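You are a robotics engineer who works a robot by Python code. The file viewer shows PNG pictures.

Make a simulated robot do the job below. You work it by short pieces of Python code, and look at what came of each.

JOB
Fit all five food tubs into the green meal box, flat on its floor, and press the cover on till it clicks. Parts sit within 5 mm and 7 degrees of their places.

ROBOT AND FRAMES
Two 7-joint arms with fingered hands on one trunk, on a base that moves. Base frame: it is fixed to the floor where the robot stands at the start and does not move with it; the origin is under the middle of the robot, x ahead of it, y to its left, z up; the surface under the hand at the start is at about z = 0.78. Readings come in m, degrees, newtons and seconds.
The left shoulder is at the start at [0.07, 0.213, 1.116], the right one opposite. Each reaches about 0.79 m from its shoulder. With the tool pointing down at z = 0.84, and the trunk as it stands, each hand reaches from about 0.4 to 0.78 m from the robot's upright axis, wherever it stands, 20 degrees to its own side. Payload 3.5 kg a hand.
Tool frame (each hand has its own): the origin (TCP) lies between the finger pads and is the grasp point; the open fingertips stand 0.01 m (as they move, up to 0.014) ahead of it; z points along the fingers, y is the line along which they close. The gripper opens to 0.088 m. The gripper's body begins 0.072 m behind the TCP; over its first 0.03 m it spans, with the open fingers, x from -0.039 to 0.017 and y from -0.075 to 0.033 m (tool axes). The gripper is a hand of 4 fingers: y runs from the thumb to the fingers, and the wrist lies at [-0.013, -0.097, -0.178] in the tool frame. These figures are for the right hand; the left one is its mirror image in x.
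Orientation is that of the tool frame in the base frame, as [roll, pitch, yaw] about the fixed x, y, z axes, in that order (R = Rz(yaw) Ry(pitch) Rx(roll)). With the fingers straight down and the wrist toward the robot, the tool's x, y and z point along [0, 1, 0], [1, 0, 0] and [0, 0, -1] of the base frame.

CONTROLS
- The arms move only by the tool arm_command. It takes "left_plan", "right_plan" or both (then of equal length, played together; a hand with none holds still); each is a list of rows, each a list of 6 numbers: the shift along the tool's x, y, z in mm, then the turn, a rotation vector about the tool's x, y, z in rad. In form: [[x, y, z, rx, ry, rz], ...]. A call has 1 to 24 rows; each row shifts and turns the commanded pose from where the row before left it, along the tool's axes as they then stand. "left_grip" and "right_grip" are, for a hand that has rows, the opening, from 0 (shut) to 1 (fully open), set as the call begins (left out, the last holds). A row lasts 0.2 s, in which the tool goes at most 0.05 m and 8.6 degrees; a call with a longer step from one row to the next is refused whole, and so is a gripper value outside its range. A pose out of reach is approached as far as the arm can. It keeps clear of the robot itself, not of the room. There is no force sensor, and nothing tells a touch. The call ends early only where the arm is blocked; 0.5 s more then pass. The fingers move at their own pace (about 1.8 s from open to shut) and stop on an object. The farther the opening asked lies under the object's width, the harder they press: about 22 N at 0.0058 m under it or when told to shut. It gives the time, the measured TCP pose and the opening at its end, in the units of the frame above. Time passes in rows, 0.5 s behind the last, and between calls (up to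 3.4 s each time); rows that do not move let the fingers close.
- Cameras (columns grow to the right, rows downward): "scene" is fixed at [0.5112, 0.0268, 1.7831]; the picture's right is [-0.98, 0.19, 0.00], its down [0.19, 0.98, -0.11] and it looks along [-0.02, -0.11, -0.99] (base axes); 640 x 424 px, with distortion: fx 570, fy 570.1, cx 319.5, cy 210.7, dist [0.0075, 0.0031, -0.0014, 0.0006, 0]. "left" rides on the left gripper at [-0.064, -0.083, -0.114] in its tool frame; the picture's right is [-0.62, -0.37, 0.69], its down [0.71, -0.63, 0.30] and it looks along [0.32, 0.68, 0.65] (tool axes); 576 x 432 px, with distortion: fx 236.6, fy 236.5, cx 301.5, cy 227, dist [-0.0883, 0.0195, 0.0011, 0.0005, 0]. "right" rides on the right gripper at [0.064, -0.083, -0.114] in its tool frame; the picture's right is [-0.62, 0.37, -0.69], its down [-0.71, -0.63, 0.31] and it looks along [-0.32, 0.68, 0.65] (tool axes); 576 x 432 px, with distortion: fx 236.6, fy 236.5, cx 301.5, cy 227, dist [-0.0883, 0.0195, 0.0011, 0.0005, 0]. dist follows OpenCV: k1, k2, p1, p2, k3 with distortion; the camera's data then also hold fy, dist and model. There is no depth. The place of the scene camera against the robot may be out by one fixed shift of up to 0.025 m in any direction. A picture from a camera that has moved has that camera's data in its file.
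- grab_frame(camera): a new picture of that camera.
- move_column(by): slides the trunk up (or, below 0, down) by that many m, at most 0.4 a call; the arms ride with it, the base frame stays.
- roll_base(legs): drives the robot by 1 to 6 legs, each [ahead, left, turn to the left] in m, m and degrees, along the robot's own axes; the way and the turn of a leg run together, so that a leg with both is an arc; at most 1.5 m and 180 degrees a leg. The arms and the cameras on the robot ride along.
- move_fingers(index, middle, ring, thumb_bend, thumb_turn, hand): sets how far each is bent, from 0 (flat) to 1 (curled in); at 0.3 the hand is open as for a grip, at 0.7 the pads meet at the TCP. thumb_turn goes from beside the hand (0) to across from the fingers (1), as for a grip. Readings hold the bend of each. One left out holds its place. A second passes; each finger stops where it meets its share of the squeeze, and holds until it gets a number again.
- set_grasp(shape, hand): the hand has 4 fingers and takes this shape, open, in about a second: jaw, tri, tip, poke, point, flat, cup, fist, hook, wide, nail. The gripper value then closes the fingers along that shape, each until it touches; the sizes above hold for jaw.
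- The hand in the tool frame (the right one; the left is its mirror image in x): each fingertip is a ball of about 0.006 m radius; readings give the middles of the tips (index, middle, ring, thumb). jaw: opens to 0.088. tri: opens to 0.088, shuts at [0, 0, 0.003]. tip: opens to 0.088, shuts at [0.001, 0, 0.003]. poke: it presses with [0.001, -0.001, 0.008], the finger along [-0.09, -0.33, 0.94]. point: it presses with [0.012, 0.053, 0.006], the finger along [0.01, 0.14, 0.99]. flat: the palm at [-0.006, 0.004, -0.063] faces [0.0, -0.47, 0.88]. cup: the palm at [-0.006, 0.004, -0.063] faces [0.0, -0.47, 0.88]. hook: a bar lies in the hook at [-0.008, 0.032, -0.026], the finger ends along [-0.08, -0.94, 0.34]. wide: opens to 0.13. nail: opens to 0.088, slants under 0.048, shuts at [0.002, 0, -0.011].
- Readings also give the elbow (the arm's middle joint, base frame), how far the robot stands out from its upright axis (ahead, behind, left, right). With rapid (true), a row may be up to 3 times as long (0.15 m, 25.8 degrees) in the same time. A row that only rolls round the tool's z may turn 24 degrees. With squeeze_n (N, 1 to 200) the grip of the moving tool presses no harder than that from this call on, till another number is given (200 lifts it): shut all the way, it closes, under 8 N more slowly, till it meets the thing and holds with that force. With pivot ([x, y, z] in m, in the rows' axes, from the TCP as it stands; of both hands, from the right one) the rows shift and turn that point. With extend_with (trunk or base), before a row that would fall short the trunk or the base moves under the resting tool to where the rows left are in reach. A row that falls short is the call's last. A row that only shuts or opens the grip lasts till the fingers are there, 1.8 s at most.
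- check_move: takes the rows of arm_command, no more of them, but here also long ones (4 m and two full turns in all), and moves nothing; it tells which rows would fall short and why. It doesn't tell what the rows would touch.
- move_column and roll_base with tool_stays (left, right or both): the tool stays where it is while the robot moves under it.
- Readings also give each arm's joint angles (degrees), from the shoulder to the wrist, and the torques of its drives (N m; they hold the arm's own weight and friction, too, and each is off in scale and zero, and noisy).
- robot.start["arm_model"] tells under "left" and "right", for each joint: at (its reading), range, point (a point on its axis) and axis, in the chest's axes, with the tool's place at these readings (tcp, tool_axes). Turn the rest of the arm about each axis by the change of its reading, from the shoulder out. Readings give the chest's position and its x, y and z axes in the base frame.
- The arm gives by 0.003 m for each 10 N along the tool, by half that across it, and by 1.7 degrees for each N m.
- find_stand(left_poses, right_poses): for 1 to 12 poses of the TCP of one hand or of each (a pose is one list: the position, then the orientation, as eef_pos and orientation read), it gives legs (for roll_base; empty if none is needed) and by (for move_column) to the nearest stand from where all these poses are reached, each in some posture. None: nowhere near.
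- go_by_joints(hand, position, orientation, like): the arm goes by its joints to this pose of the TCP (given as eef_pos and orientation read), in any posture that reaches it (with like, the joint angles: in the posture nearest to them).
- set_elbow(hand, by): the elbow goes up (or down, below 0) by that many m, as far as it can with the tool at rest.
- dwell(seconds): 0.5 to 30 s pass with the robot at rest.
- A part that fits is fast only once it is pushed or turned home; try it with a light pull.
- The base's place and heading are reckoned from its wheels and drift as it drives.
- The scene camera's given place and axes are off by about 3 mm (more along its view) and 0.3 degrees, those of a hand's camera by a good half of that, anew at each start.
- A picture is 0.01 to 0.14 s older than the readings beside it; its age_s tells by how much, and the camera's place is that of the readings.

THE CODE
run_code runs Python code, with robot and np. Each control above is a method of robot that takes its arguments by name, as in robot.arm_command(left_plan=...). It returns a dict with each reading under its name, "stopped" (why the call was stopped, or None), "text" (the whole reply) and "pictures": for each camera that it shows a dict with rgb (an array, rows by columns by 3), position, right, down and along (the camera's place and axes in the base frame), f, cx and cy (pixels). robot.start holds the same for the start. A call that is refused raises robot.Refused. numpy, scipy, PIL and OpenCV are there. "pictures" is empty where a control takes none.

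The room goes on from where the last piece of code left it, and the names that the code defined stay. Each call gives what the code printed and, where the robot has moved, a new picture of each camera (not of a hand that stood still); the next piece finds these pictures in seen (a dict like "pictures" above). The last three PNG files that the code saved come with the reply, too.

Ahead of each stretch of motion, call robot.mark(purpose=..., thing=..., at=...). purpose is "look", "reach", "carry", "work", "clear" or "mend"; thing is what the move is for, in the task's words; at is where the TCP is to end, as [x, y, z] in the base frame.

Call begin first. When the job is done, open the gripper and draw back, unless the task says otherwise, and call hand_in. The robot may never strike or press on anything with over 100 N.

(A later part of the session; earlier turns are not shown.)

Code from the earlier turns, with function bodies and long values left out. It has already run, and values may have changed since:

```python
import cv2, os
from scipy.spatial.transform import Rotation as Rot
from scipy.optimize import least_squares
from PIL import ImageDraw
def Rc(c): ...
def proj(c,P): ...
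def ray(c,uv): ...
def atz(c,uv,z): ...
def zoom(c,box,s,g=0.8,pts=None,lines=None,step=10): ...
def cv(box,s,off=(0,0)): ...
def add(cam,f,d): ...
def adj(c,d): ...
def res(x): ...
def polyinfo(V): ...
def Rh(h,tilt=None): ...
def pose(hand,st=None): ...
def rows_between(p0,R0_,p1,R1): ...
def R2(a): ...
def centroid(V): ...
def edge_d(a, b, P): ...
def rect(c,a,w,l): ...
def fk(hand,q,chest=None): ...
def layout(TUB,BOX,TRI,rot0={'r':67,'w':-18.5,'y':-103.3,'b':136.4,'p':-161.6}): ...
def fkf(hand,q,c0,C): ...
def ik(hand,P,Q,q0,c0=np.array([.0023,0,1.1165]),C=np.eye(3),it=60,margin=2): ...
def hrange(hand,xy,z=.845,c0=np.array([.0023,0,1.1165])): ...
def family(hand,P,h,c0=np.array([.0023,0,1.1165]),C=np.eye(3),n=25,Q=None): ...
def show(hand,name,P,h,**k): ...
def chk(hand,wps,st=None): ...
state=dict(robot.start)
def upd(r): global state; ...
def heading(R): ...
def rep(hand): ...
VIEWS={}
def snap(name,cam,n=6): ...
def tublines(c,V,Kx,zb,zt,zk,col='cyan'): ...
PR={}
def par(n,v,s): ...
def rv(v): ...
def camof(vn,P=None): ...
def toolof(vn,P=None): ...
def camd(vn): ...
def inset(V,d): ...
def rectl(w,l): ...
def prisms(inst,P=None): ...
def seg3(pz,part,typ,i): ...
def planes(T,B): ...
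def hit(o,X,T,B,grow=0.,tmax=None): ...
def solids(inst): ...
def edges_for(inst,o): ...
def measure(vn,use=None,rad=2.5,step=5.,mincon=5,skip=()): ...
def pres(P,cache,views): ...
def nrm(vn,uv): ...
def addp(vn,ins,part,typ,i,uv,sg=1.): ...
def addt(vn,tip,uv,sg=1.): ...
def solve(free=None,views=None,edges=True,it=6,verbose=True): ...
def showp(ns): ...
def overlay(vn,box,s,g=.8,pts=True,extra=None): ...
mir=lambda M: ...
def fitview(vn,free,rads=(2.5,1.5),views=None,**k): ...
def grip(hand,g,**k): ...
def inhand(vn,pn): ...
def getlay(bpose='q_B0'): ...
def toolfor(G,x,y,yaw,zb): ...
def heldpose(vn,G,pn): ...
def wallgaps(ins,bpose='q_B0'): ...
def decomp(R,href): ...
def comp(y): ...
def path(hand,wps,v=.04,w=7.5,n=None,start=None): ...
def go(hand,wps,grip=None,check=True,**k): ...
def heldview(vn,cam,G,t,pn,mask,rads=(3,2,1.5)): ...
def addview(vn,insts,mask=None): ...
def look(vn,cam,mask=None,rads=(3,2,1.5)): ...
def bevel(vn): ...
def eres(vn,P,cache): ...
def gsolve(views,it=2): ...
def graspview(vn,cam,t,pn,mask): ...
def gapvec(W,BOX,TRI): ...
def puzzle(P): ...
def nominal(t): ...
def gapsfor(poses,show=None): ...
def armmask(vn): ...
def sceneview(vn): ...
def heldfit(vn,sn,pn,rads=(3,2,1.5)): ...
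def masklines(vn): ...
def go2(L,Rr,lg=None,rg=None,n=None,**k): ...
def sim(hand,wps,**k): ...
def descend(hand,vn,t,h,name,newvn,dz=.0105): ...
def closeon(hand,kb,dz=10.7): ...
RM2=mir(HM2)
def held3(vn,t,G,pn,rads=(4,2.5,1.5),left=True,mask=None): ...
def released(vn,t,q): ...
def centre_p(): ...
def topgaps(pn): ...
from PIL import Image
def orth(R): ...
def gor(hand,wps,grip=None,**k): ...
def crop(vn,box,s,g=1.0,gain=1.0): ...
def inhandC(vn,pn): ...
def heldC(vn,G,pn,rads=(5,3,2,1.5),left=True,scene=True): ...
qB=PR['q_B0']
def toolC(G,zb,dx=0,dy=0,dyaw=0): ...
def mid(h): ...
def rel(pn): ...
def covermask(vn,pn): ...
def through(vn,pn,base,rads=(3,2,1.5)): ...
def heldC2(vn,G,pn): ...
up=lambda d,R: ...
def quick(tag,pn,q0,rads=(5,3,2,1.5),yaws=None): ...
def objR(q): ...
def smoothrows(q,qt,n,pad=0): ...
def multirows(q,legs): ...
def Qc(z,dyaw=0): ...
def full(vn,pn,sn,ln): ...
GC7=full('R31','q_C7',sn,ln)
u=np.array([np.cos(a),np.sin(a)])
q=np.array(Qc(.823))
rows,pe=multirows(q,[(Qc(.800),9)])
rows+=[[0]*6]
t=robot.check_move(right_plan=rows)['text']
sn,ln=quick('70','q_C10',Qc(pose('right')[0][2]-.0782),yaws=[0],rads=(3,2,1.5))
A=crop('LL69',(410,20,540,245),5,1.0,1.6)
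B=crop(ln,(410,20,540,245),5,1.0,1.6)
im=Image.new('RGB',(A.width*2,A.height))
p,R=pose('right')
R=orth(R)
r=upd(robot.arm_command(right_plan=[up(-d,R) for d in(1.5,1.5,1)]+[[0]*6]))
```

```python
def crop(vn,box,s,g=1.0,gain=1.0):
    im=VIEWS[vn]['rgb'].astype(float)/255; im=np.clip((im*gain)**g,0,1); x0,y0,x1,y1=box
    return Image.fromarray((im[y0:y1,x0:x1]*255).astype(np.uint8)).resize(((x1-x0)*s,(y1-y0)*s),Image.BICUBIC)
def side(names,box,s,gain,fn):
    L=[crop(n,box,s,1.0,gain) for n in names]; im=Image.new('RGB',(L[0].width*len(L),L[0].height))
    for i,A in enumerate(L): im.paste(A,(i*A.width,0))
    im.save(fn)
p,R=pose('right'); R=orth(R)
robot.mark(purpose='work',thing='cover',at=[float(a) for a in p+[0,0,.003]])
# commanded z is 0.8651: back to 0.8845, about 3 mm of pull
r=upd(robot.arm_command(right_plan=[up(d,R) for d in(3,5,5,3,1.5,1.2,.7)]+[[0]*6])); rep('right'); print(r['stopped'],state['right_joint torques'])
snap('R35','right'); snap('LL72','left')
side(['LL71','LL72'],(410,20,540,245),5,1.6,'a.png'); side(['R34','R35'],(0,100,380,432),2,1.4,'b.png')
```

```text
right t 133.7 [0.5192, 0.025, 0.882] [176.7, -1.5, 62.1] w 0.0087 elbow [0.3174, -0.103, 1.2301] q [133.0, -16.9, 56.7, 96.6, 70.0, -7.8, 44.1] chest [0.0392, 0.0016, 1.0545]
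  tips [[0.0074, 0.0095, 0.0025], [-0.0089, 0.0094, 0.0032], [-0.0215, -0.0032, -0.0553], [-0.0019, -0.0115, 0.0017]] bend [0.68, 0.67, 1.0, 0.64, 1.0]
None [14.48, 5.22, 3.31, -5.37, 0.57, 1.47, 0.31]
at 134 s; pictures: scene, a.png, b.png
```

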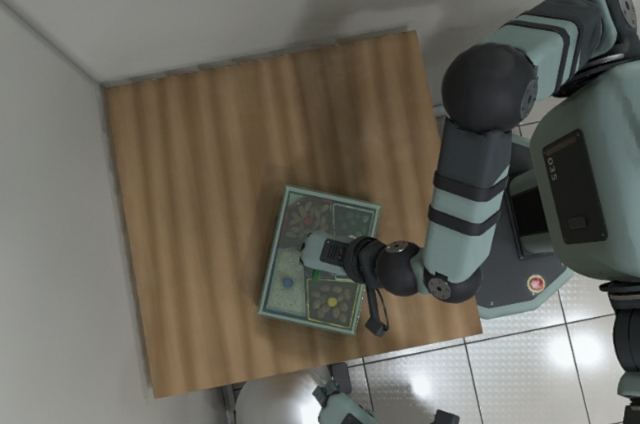

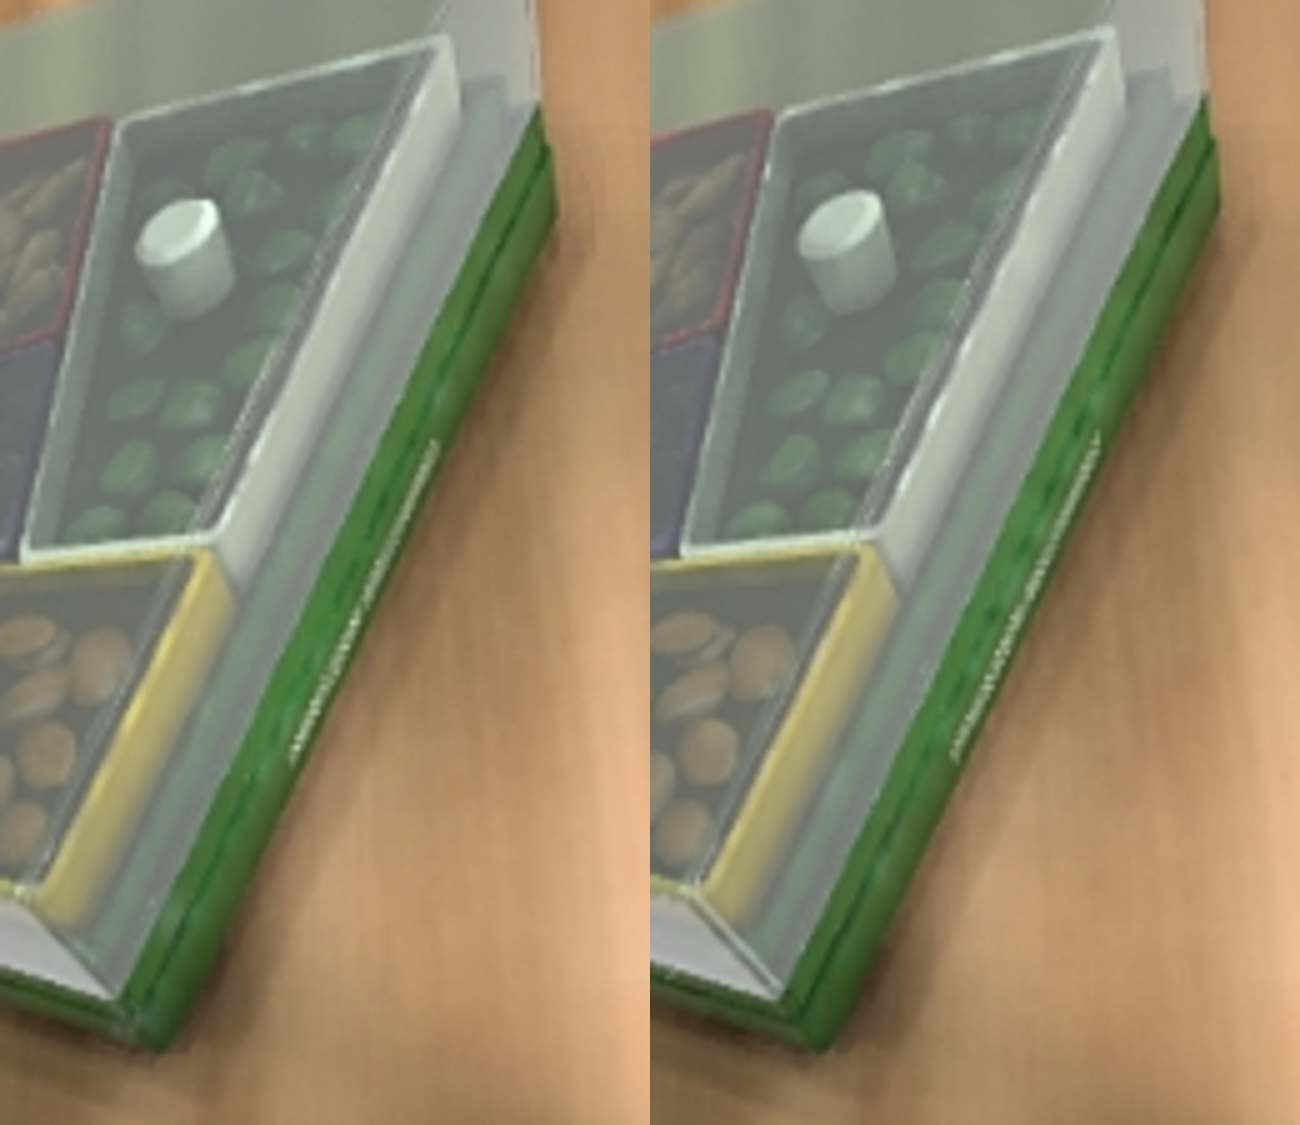

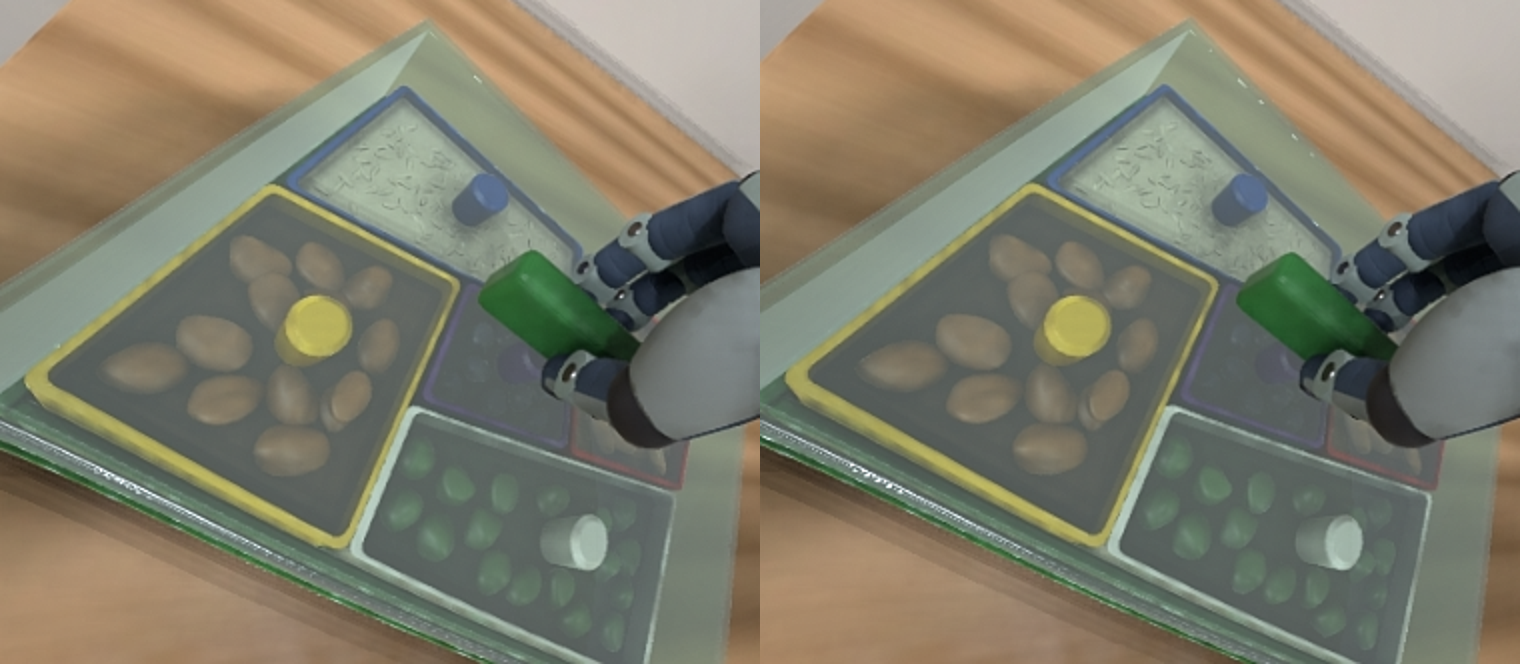

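```python
p,R=pose('right'); R=orth(R)
r=upd(robot.arm_command(right_plan=[up(d,R) for d in(1.1,1.1)]+[[0]*6])); rep('right'); print(r['stopped'],state['right_joint torques'])
snap('R36','right'); snap('LL73','left')
side(['LL72','LL73'],(410,20,540,245),5,1.6,'a.png'); side(['R35','R36'],(0,100,380,432),2,1.4,'b.png')
def shift(a,b,box):
    x0,y0,x1,y1=box; g=lambda n:cv2.GaussianBlur(VIEWS[n]['rgb'].astype(np.float32).mean(2),(0,0),.8)
    A,B=g(a),g(b); W=np.eye(2,3,dtype=np.float32); W[0,2]=8;W[1,2]=8
    cc,W=cv2.findTransformECC(A[y0:y1,x0:x1],B[y0-8:y1+8,x0-8:x1+8],W,cv2.MOTION_TRANSLATION,(3,100,1e-5),None,1); return (W[:,2]-8).round(2),round(cc,3)
for a,b in(('R34','R35'),('R35','R36')): print(a,b,'handle',shift(a,b,(236,222,280,262)),'yellow knob',shift(a,b,(132,242,182,290)),'blue knob',shift(a,b,(222,182,258,216)),'cover corner',shift(a,b,(190,108,235,135)))
for a,b in(('LL71','LL72'),('LL72','LL73')): print(a,b,'handle',shift(a,b,(362,104,388,126)),'yellow knob',shift(a,b,(386,142,412,168)),'cover corner',shift(a,b,(304,160,322,182)),'label',shift(a,b,(472,110,502,170)),'room corner',shift(a,b,(270,40,320,90)))
```

```text
right t 134.6 [0.5201, 0.0258, 0.888] [176.8, -1.7, 62.1] w 0.0087 elbow [0.3198, -0.1081, 1.2332] q [133.5, -16.6, 56.9, 96.6, 70.1, -8.0, 43.8] chest [0.0391, 0.002, 1.0546]
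  tips [[0.0074, 0.0095, 0.0025], [-0.0089, 0.0094, 0.0032], [-0.0215, -0.0032, -0.0553], [-0.0019, -0.0115, 0.0017]] bend [0.68, 0.67, 1.0, 0.64, 1.0]
None [12.11, 5.35, 2.75, -3.59, 0.62, 0.53, 0.13]
R34 R35 handle (array([-0.97,  1.  ], dtype=float32), 0.991) yellow knob (array([-0.54,  0.03], dtype=float32), 0.998) blue knob (array([-0.11, -0.28], dtype=float32), 0.992) cover corner (array([ 0.99, -0.8 ], dtype=float32), 0.99)
R35 R36 handle (array([-0.1 , -0.29], dtype=float32), 0.971) yellow knob (array([-2.66,  4.51], dtype=float32), 0.985) blue knob (array([-3.1,  4. ], dtype=float32), 0.98) cover corner (array([-3.08,  2.29], dtype=float32), 0.945)
LL71 LL72 handle (array([ 1.93, -0.89], dtype=float32), 0.997) yellow knob (array([ 1.58, -0.66], dtype=float32), 0.981) cover corner (array([ 0.55, -0.61], dtype=float32), 0.994) label (array([ 2.41, -0.24], dtype=float32), 0.973) room corner (array([ 0.23, -0.76], dtype=float32), 0.999)
LL72 LL73 handle (array([-3.1 , -2.41], dtype=float32), 0.955) yellow knob (array([-0.2 , -0.49], dtype=float32), 0.996) cover corner (array([-0.89, -0.42], dtype=float32), 0.955) label (array([-0.81, -0.28], dtype=float32), 0.884) room corner (array([-0.06, -0.17], dtype=float32), 0.999)
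at 135 s; pictures: scene, right, a.png, b.png
```

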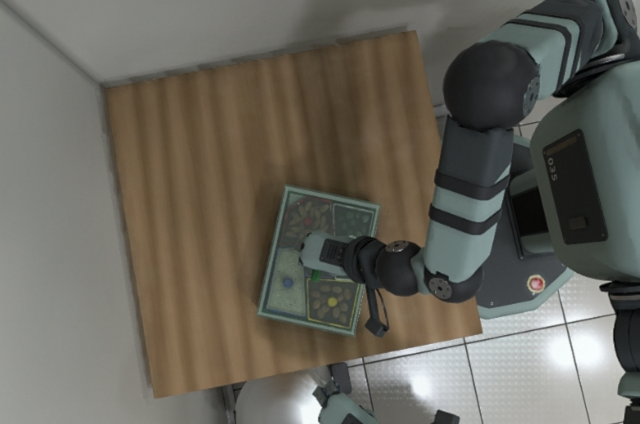

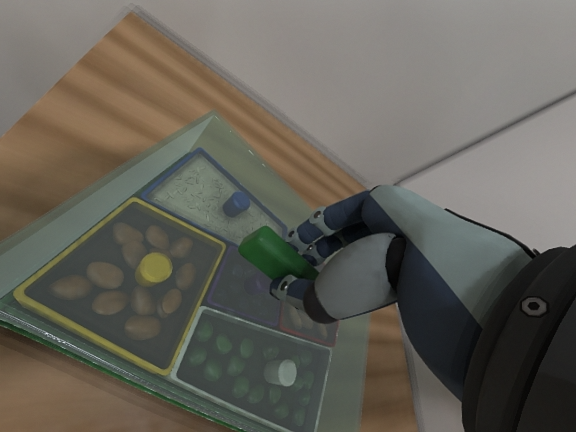

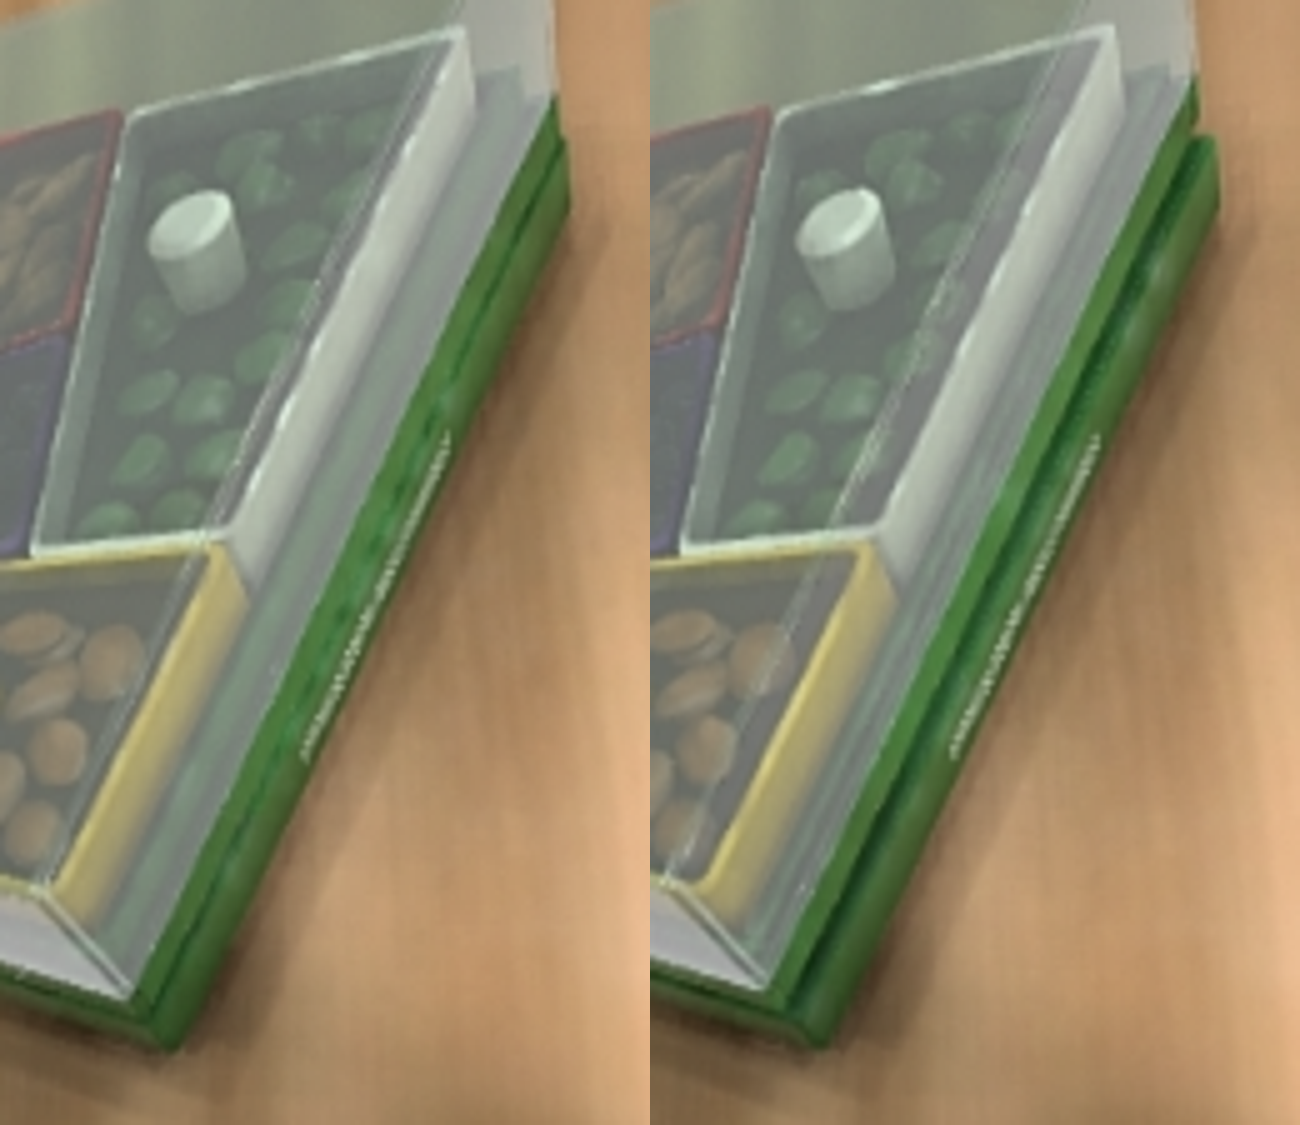

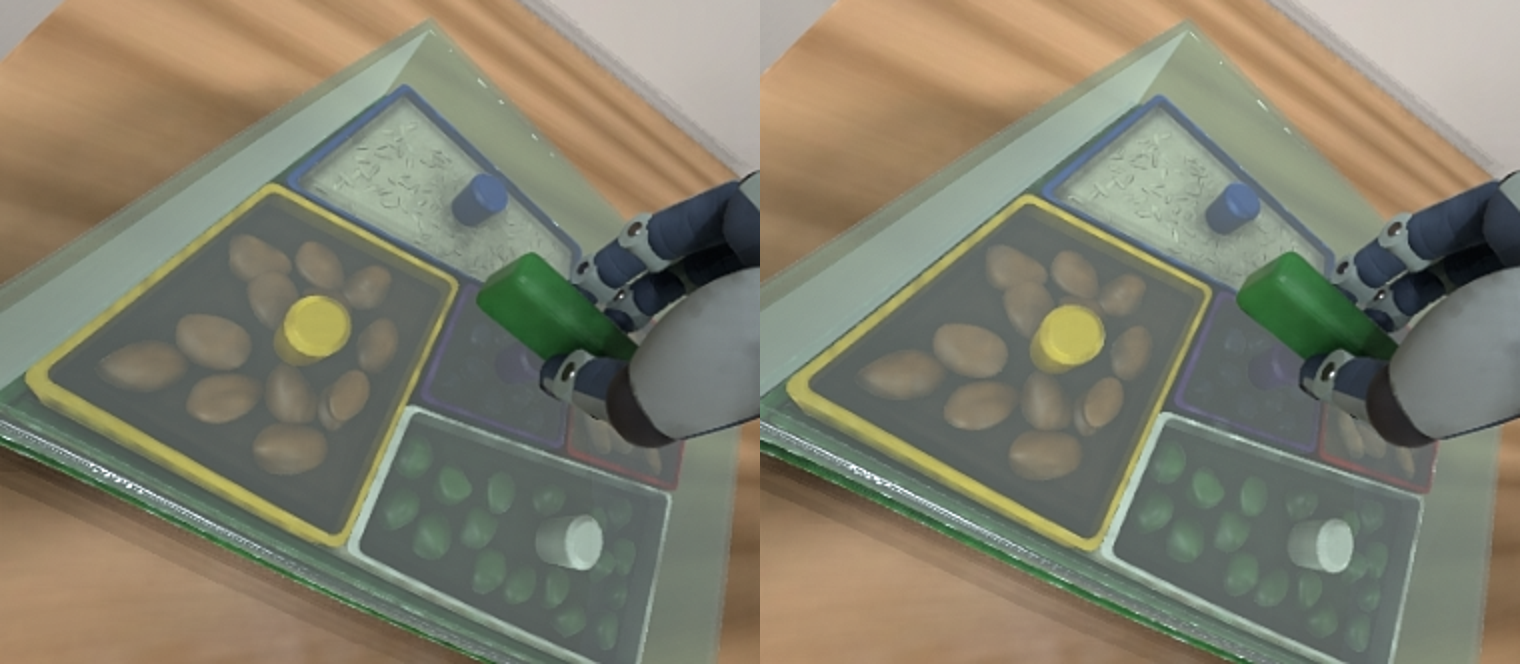

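```python
rows,pe=multirows(Qc(.8098),[(Qc(.833),8)]); rows+=[[0]*6]
robot.mark(purpose='mend',thing='cover',at=[float(a) for a in pe])
r=upd(robot.arm_command(right_plan=rows)); rep('right'); print(r['stopped'],state['right_joint torques'])
sn,ln=quick('74','q_C11',Qc(pose('right')[0][2]-.0782),yaws=[-1.5,0,1.5],rads=(3,2,1.5))
overlay(ln,(270,0,576,270),3).save('a.png'); side(['LL67','LL74'],(290,0,550,250),3,1.4,'b.png')
```

```text
right t 136.5 [0.5193, 0.0259, 0.91] [176.8, -1.7, 62.1] w 0.0087 elbow [0.3081, -0.1101, 1.245] q [136.5, -15.4, 58.4, 96.4, 70.9, -10.6, 41.8] chest [0.0392, 0.002, 1.0546]
  tips [[0.0091, 0.0083, 0.0027], [-0.0089, 0.0094, 0.0032], [-0.0215, -0.0032, -0.0553], [-0.0038, -0.0113, 0.0022]] bend [0.68, 0.67, 1.0, 0.64, 1.0]
None [12.7, 5.51, 2.88, -3.84, 0.6, 0.43, 0.12]
t 136.5 score 208 q_C11 d short -0.50 d long -1.53 dyaw 1.43 z 831.4 tilt [ 0.39 -0.72] corner z [831.  829.5 831.9 833.4]
at 137 s; pictures: scene, right, a.png, b.png
```

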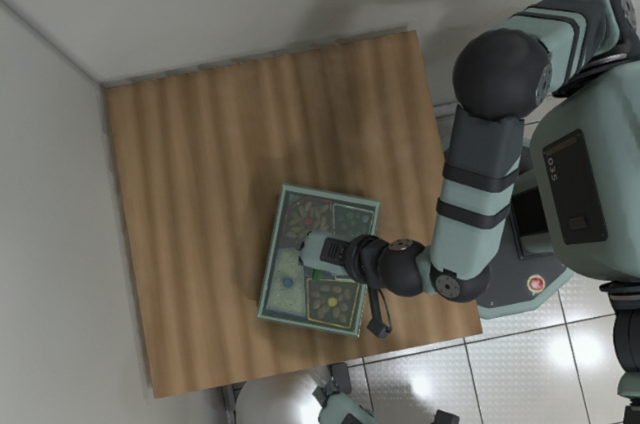

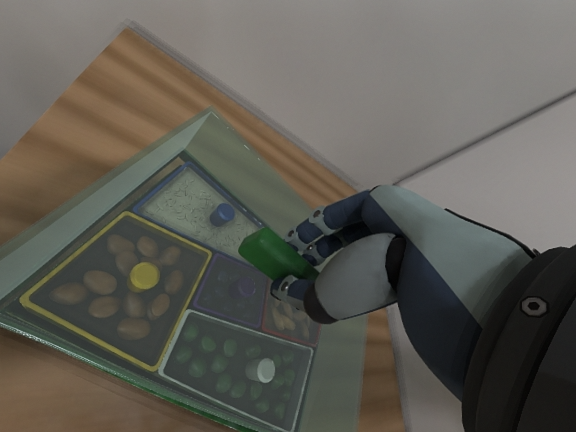

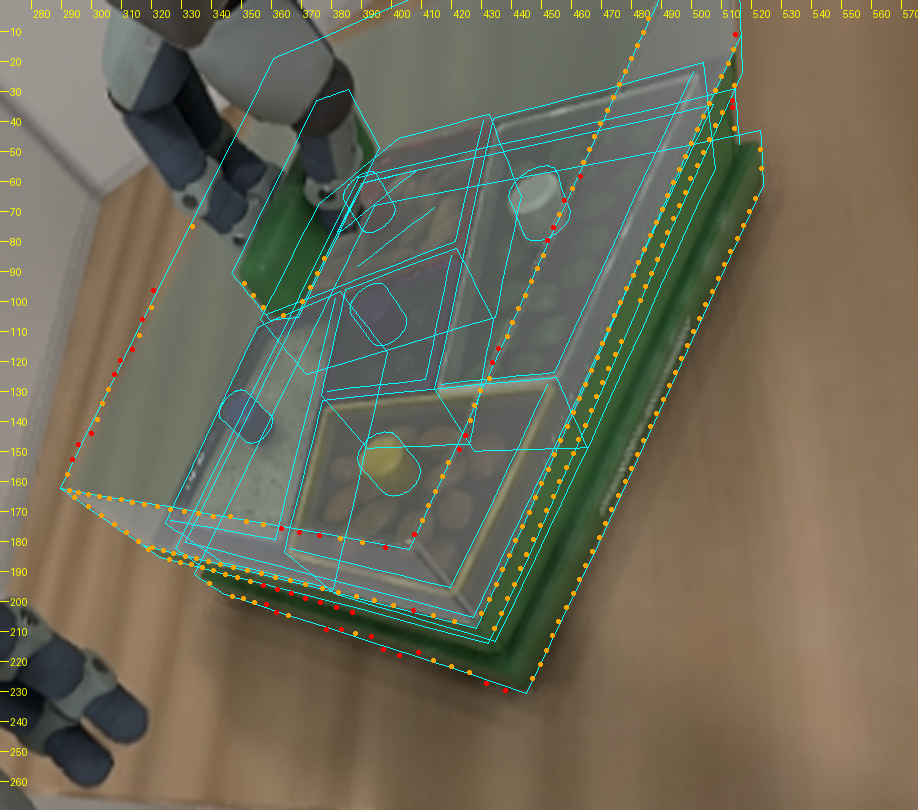

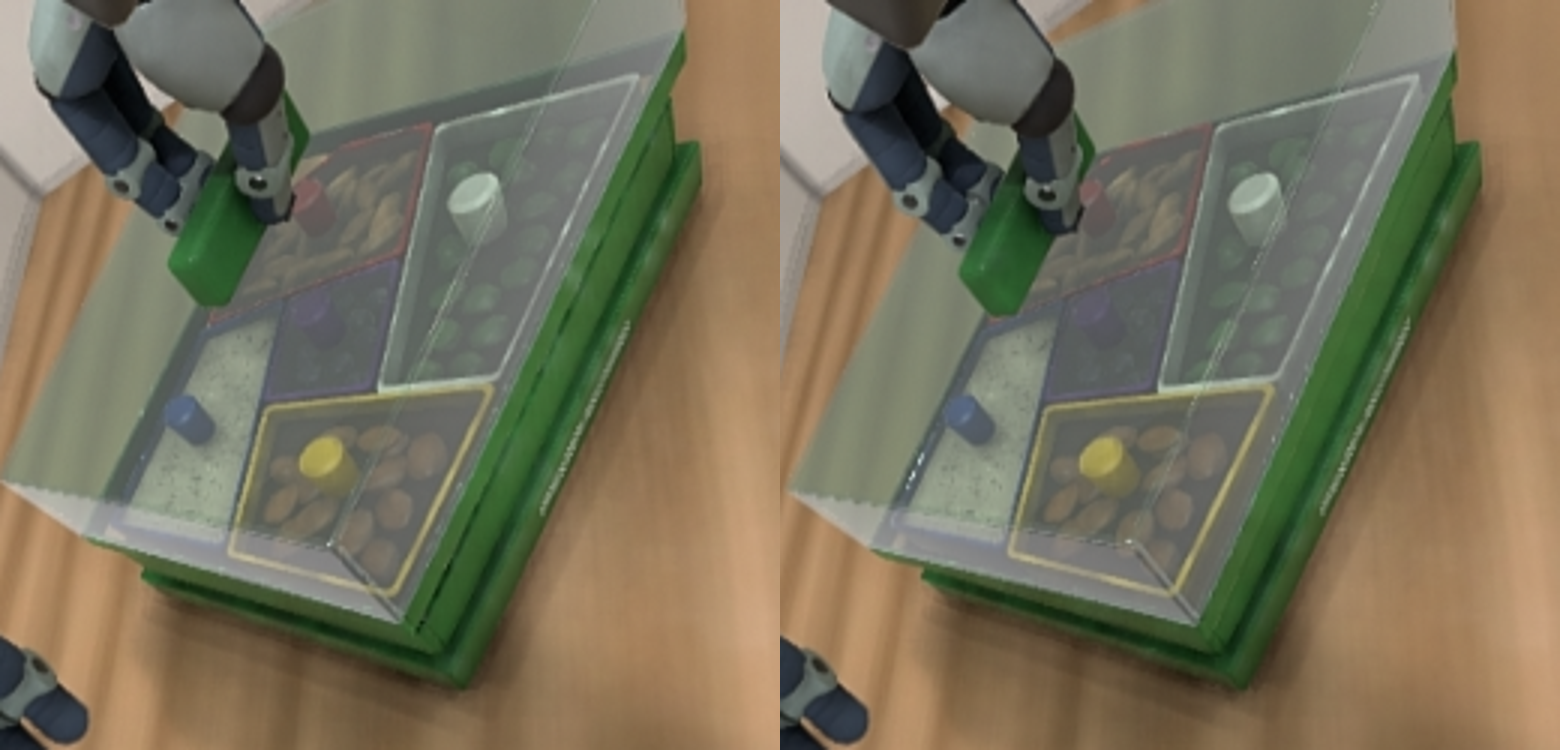

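```python
qa=PR['q_C11'].copy()
r=upd(robot.dwell(seconds=0.6)); print(state['right_fingertips'])
sn,ln=quick('75','q_C11',qa,yaws=[-1,0,1],rads=(3,2,1.5)); qb_=PR['q_C11'].copy()
sn,ln=quick('76','q_C11',qa,yaws=[0],rads=(3,2,1.5)); qc_=PR['q_C11'].copy()
```

```text
[[0.0091, 0.0083, 0.0027], [-0.0089, 0.0094, 0.0032], [-0.0215, -0.0032, -0.0553], [-0.0038, -0.0113, 0.0022]]
t 137.1 score 204 q_C11 d short -1.58 d long -1.47 dyaw 1.43 z 829.3 tilt [ 0.42 -1.15] corner z [829.  826.5 829.6 832.1]
t 137.1 score 205 q_C11 d short -1.57 d long -1.40 dyaw 1.44 z 829.2 tilt [ 0.42 -1.09] corner z [828.9 826.5 829.5 831.9]
at 137 s; pictures: scene
```

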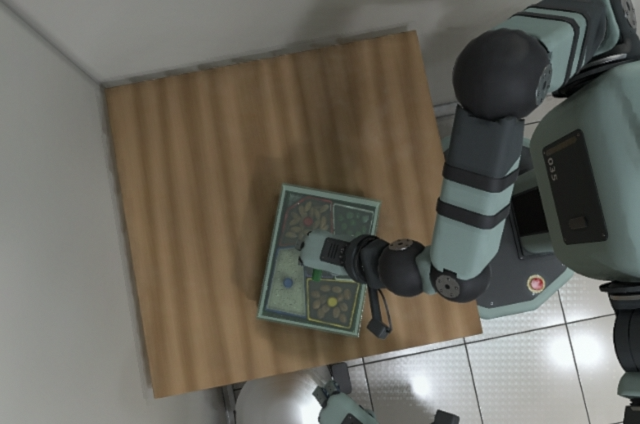

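```python
from scipy.ndimage import map_coordinates
snap('R37','right'); addview('R37',[],RM2)
a_,b_,H_=PR['cov'][0]/2,PR['cov'][1]/2,PR['cov'][2]
# camera in cover frame for the reference view
def cam_in_tool(vn):
    c=camd(vn); p,R=toolof(vn); R=orth(R); return R.T@(c['position']-p), Rc(c)@R
cp,cR=cam_in_tool('R31'); Gref=(GC7[0].copy(),orth(GC7[1]))
c0=dict(camd('R31')); c0.pop('_R',None)
def projT(Xt):
    c=camd('R31'); p,R=toolof('R31'); return proj(c,p+Xt@orth(R).T)
def lines3(w,z):
    a,b=a_-w,b_-w; return [np.array([[-a,-b,z],[-a,b,z]]),np.array([[-a,-b,z],[a,-b,z]]),np.array([[-a,b,z],[a,b,z]]),np.array([[a,-b,z],[a,b,z]])]
L=[]
for w,z in((.003,H_-.003),(.003,.0129),(0,H_)):
    for l in lines3(w,z):
        X=np.linspace(l[0],l[1],40); Xt=Gref[0]+X@Gref[1].T; q=(Xt-cp)@cR.T; ok=(q[:,2]>.03)&(np.hypot(q[:,0],q[:,1])/q[:,2]<1.7); L.append(projT(Xt[ok]))
for n,fn in(('R31','a.png'),('R37','b.png')):
    im=crop(n,(0,90,400,432),3,1.0,1.4); d=ImageDraw.Draw(im)
    for uv in L:
        for u_ in uv: x,y=(u_[0]+.5)*3,(u_[1]+.5-90)*3; d.ellipse([x-1.5,y-1.5,x+1.5,y+1.5],fill='red')
    im.save(fn)
```

```text
at 137 s; pictures: a.png, b.png
```

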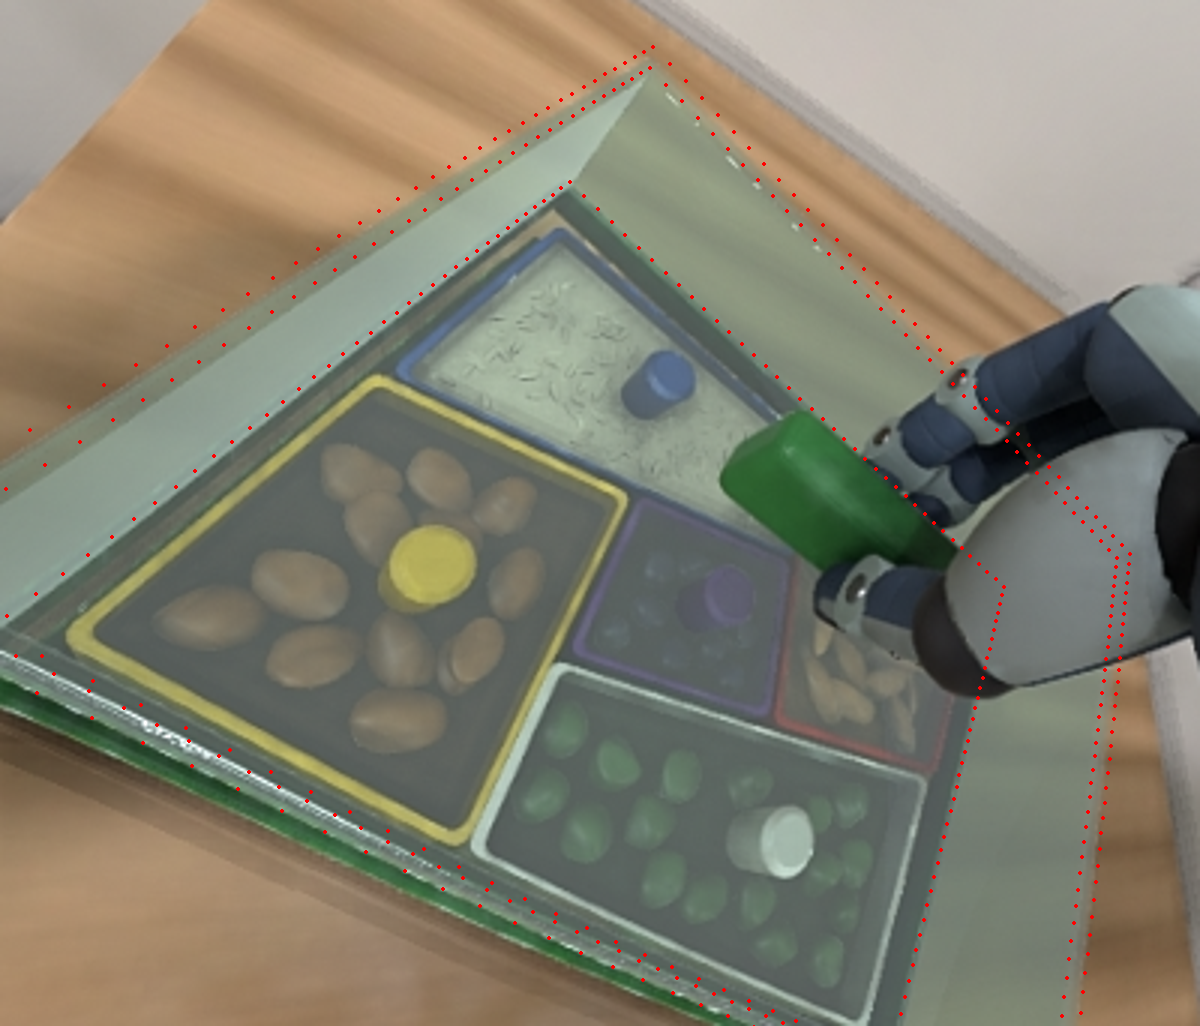

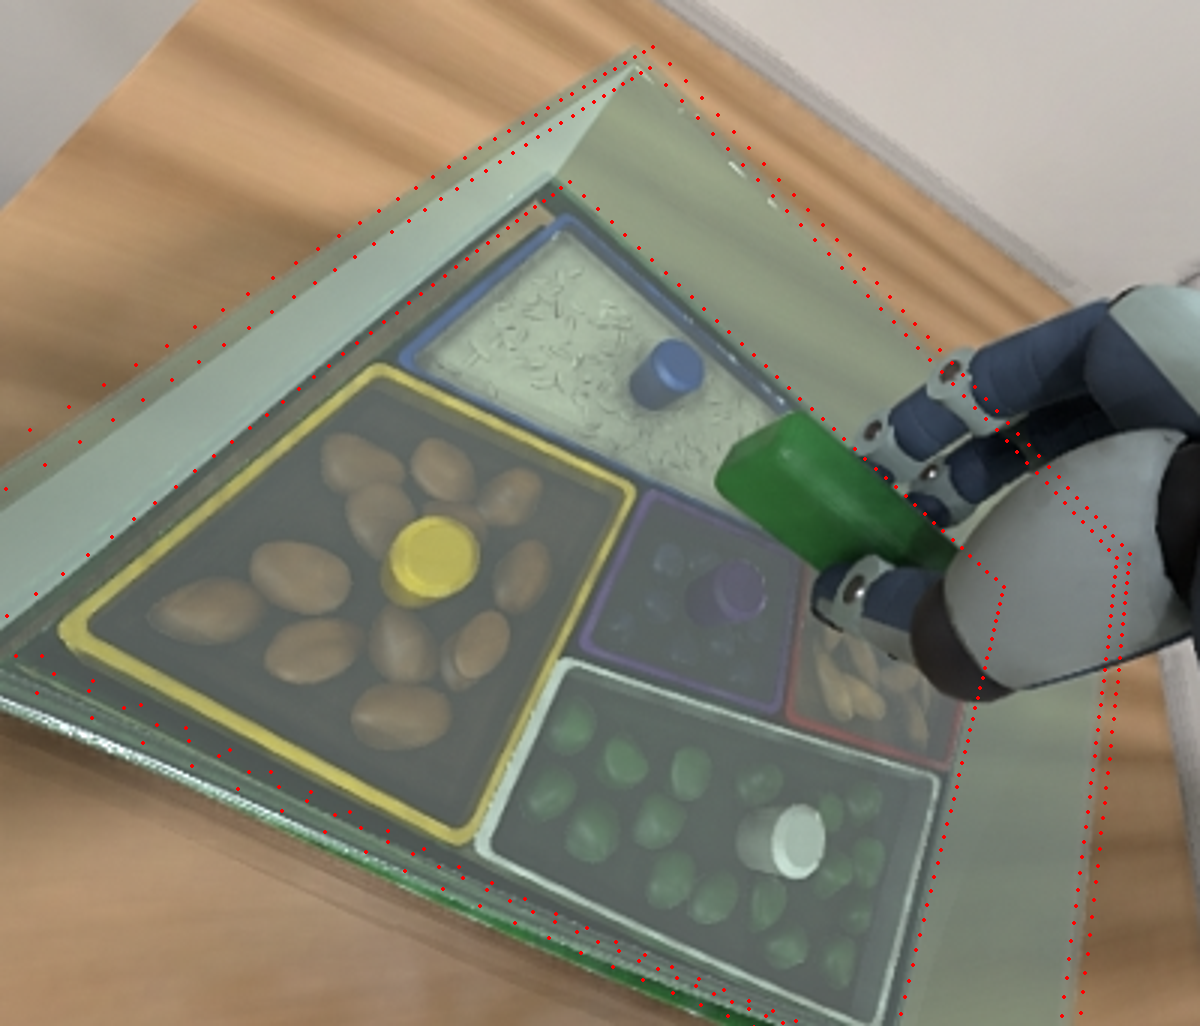

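```python
hb,lb,Hb=PR['cov'][4]/2,PR['cov'][5]/2,PR['cov'][6]
w=.0045
SEG=[]
def seg(A,B,n):
    A,B=np.array(A),np.array(B)
    for i in range(n): SEG.append((A+(B-A)*i/n,A+(B-A)*(i+1)/n))
a,b=a_-w,b_-w
seg([-a,-b,H_-.004],[a*.6,-b,H_-.004],5)       # ceiling edge, far short wall
seg([-a,-b,.0129],[a*.7,-b,.0129],5)          # band top, far short wall
seg([-a,-b,.0129],[-a,-.01,.0129],4)          # band top, far long wall
seg([-a,-b,.016],[-a,-b,H_-.006],2)           # upright inner corner
seg([-.02,b,.0129],[.045,b,.0129],2)          # band top, right short wall
seg([-.01,b_,H_],[.06,b_,H_],3)               # outer top, right short wall
seg([-a_,-b_,H_],[-a_,-.035,H_],3)            # outer top, far long wall
seg([a_-.001,-.06,H_-.001],[a_-.001,.005,H_-.001],4)  # near top edge
seg([hb,-lb+.002,H_+.001],[hb,-.008,H_+.001],2); seg([-hb,-lb+.003,H_+Hb-.001],[-hb,-.02,H_+Hb-.001],1); seg([-hb+.002,-lb,H_+Hb-.001],[hb-.002,-lb,H_+Hb-.001],1); seg([hb,-lb,H_+.003],[hb,-lb,H_+Hb-.003],1)
def applyd(X,d): return X@Rot.from_rotvec(d[3:]).as_matrix().T+d[:3]
def uvs(s,d): return projT(Gref[0]+applyd(np.linspace(s[0],s[1],24),d)@Gref[1].T)
def prof(vn,uv,R_):
    t=np.gradient(uv,axis=0); n=np.c_[-t[:,1],t[:,0]]/np.linalg.norm(t,axis=1)[:,None]; o=np.arange(-R_,R_+.01,.25)
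    P=uv[:,None]+o[None,:,None]*n[:,None]; im=VIEWS[vn]['rgb'].astype(float)
    g=np.stack([map_coordinates(im[...,k],[P[...,1],P[...,0]],order=1,mode='nearest').mean(0) for k in range(3)],1)
    return np.gradient(g,axis=0),n
def track(vn,d0,ref='R31'):
    d=np.array(d0,float)
    for S in(5,3,2,1.5):
        obs=[]
        for s in SEG:
            A,_=prof(ref,uvs(s,np.zeros(6)),3.5); uv=uvs(s,d); B,n=prof(vn,uv,3.5+S); m=len(A)
            cc=np.array([(A*B[k:k+m]).sum()/np.sqrt((A**2).sum()*(B[k:k+m]**2).sum()) for k in range(len(B)-m+1)]); k=cc.argmax()
            if cc[k]>.75 and 0<k<len(cc)-1: obs.append((s,uv+n*((k+.5*(cc[k-1]-cc[k+1])/(cc[k-1]-2*cc[k]+cc[k+1]))*.25-S),n))
        f=lambda x:np.array([((uvs(s,x)-u_)*n).sum(1).mean() for s,u_,n in obs])
        d=least_squares(f,d,x_scale=[.001]*3+[.01]*3,loss='soft_l1',f_scale=.3).x
    print(len(obs),'of',len(SEG),'res',f(d).round(1),'\n d mm',(d[:3]*1000).round(2),'deg',np.degrees(d[3:]).round(2)); return d
d37=track('R37',[0,0,0,0,0,np.radians(1.5)])
```

```text
25 of 33 res [-0.   0.  -0.   0.   0.1 -0.1 -0.1 -0.  -0.   0.  -0.2 -0.1  0.   0.4 -0.1 -0.3 -0.  -0.1  0.  -0.2  0.2  0.1  0.   0.   0.4] 
 d mm [ 0.37 -2.12  0.5 ] deg [-0.96  0.17  1.84]
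at 137 s; pictures: none, as the robot has not moved
```

```python
v_=np.array([-u[1],u[0]])
q=np.array([*(qB[:2]+0.0*u-0.002*v_),qB[2]+1.55,.8318,.6,-.6])
rows,pe=multirows(q,[(Qc(.8315),5),(Qc(.8225),5)]); rows+=[[0]*6]
t=robot.check_move(right_plan=rows)['text']; print(t[:200],pe)
if t.startswith('every row'):
    robot.mark(purpose='mend',thing='cover',at=[float(a) for a in pe])
    r=upd(robot.arm_command(right_plan=rows)); rep('right'); print(r['stopped'],state['right_joint torques'])
    sn,ln=quick('77','q_C12',Qc(pose('right')[0][2]-.0782),yaws=[-1,0,1],rads=(3,2,1.5))
    snap('R38','right'); d38=track('R38',d37)
    side(['LL68','LL77'],(290,0,550,250),3,1.4,'b.png')
```

```text
every row is in reach
right fingertips at the last pose, as now bent (base frame): [[0.531, 0.029, 0.898], [0.524, 0.012, 0.898], [0.503, 0.008, 0.955], [0.509, 0.028, 0.898]] [0.5193548  0.02482752 0.90067826]
right t 139.4 [0.5206, 0.025, 0.9008] [177.2, -0.9, 60.9] w 0.0087 elbow [0.3139, -0.1067, 1.2368] q [133.9, -16.0, 58.4, 94.8, 72.5, -10.2, 41.8] chest [0.0389, 0.0018, 1.0547]
  tips [[0.0091, 0.0083, 0.0027], [-0.0089, 0.0094, 0.0032], [-0.0215, -0.0032, -0.0553], [-0.0018, -0.011, 0.0013]] bend [0.68, 0.67, 1.0, 0.64, 1.0]
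None [12.86, 5.16, 3.0, -3.43, 0.64, 0.54, 0.17]
t 139.4 score 163 q_C12 d short 5.80 d long -0.67 dyaw -0.06 z 824.7 tilt [0.87 2.1 ] corner z [821.6 828.  827.9 821.5]
24 of 33 res [ 0.1  0.1  0.  -0.  -0.1  0.  -0.1 -0.1 -0.1 -0.2 -0.2  2.1  0.2  0.   0.1  0.1  0.2  0.3  0.2 -0.5 -0.8 -0.6  0.3 -0. ] 
 d mm [ 0.12 -2.71  0.23] deg [-1.17 -0.11  1.53]
at 139 s; pictures: scene, right, b.png
```

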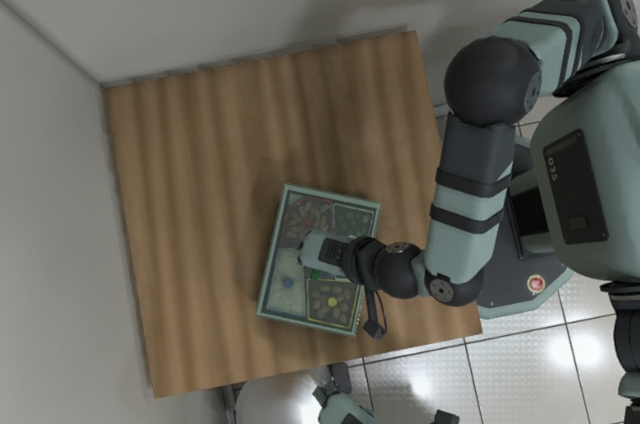

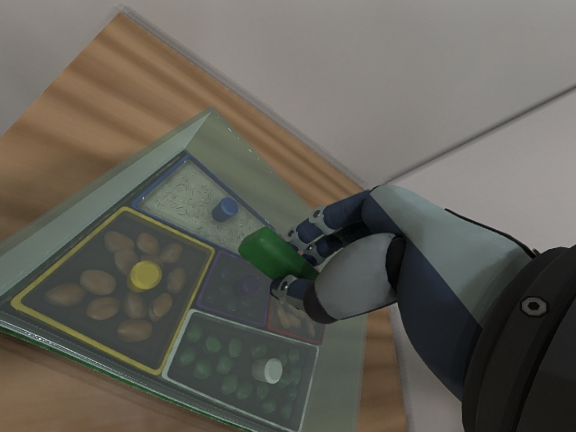

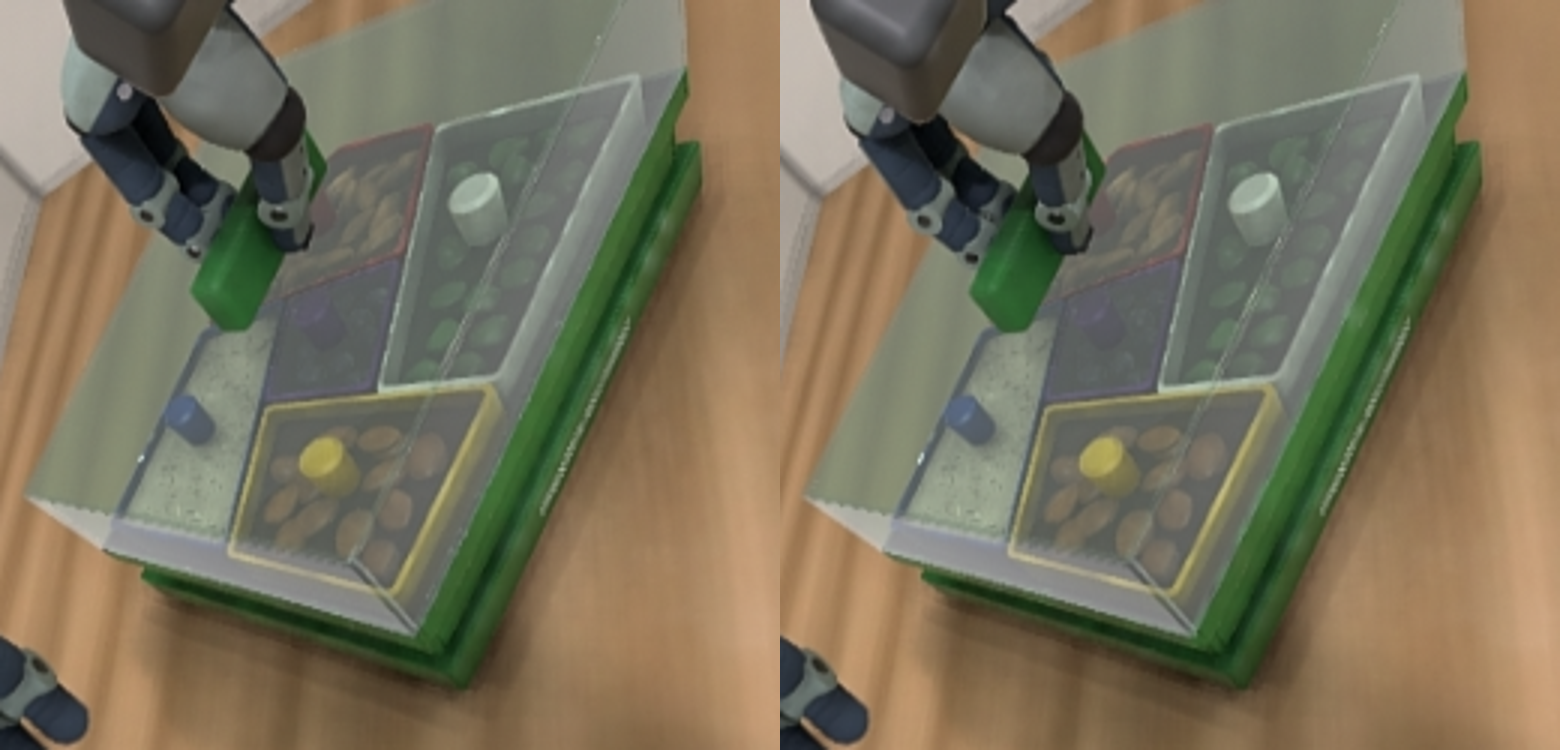

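```python
p,R=pose('right'); R=orth(R)
dz=[1.5,3,4,4,3.5,3,2.5,2.5,2.5,2.5,2.5,2,1.3]; print(sum(dz))
rows=[[float(a) for a in R.T@np.array([-.15 if i<4 else 0,0,-d])]+[0,0,0] for i,d in enumerate(dz)]+[[0]*6]
robot.mark(purpose='work',thing='cover',at=[.52,.025,.881])
r=upd(robot.arm_command(right_plan=rows)); rep('right'); print(r['stopped'],state['right_joint torques'])
snap('R39','right'); snap('LL78','left')
side(['LL71','LL78'],(410,20,540,245),5,1.6,'a.png'); side(['R34','R39'],(0,100,380,432),2,1.4,'b.png')
```

```text
34.8
right t 142.3 [0.5186, 0.0243, 0.8807] [176.5, -1.3, 60.6] w 0.0089 elbow [0.3233, -0.1006, 1.2238] q [131.1, -17.4, 56.6, 94.4, 71.6, -7.7, 43.8] chest [0.0346, 0.0024, 1.0561]
  tips [[0.0091, 0.0083, 0.0027], [-0.0089, 0.0094, 0.0032], [-0.0215, -0.0032, -0.0553], [-0.0018, -0.011, 0.0013]] bend [0.69, 0.67, 1.0, 0.64, 1.0]
None [-0.5, 2.13, -0.94, 2.0, -1.25, -1.53, -0.12]
at 142 s; pictures: scene, right, a.png, b.png
```

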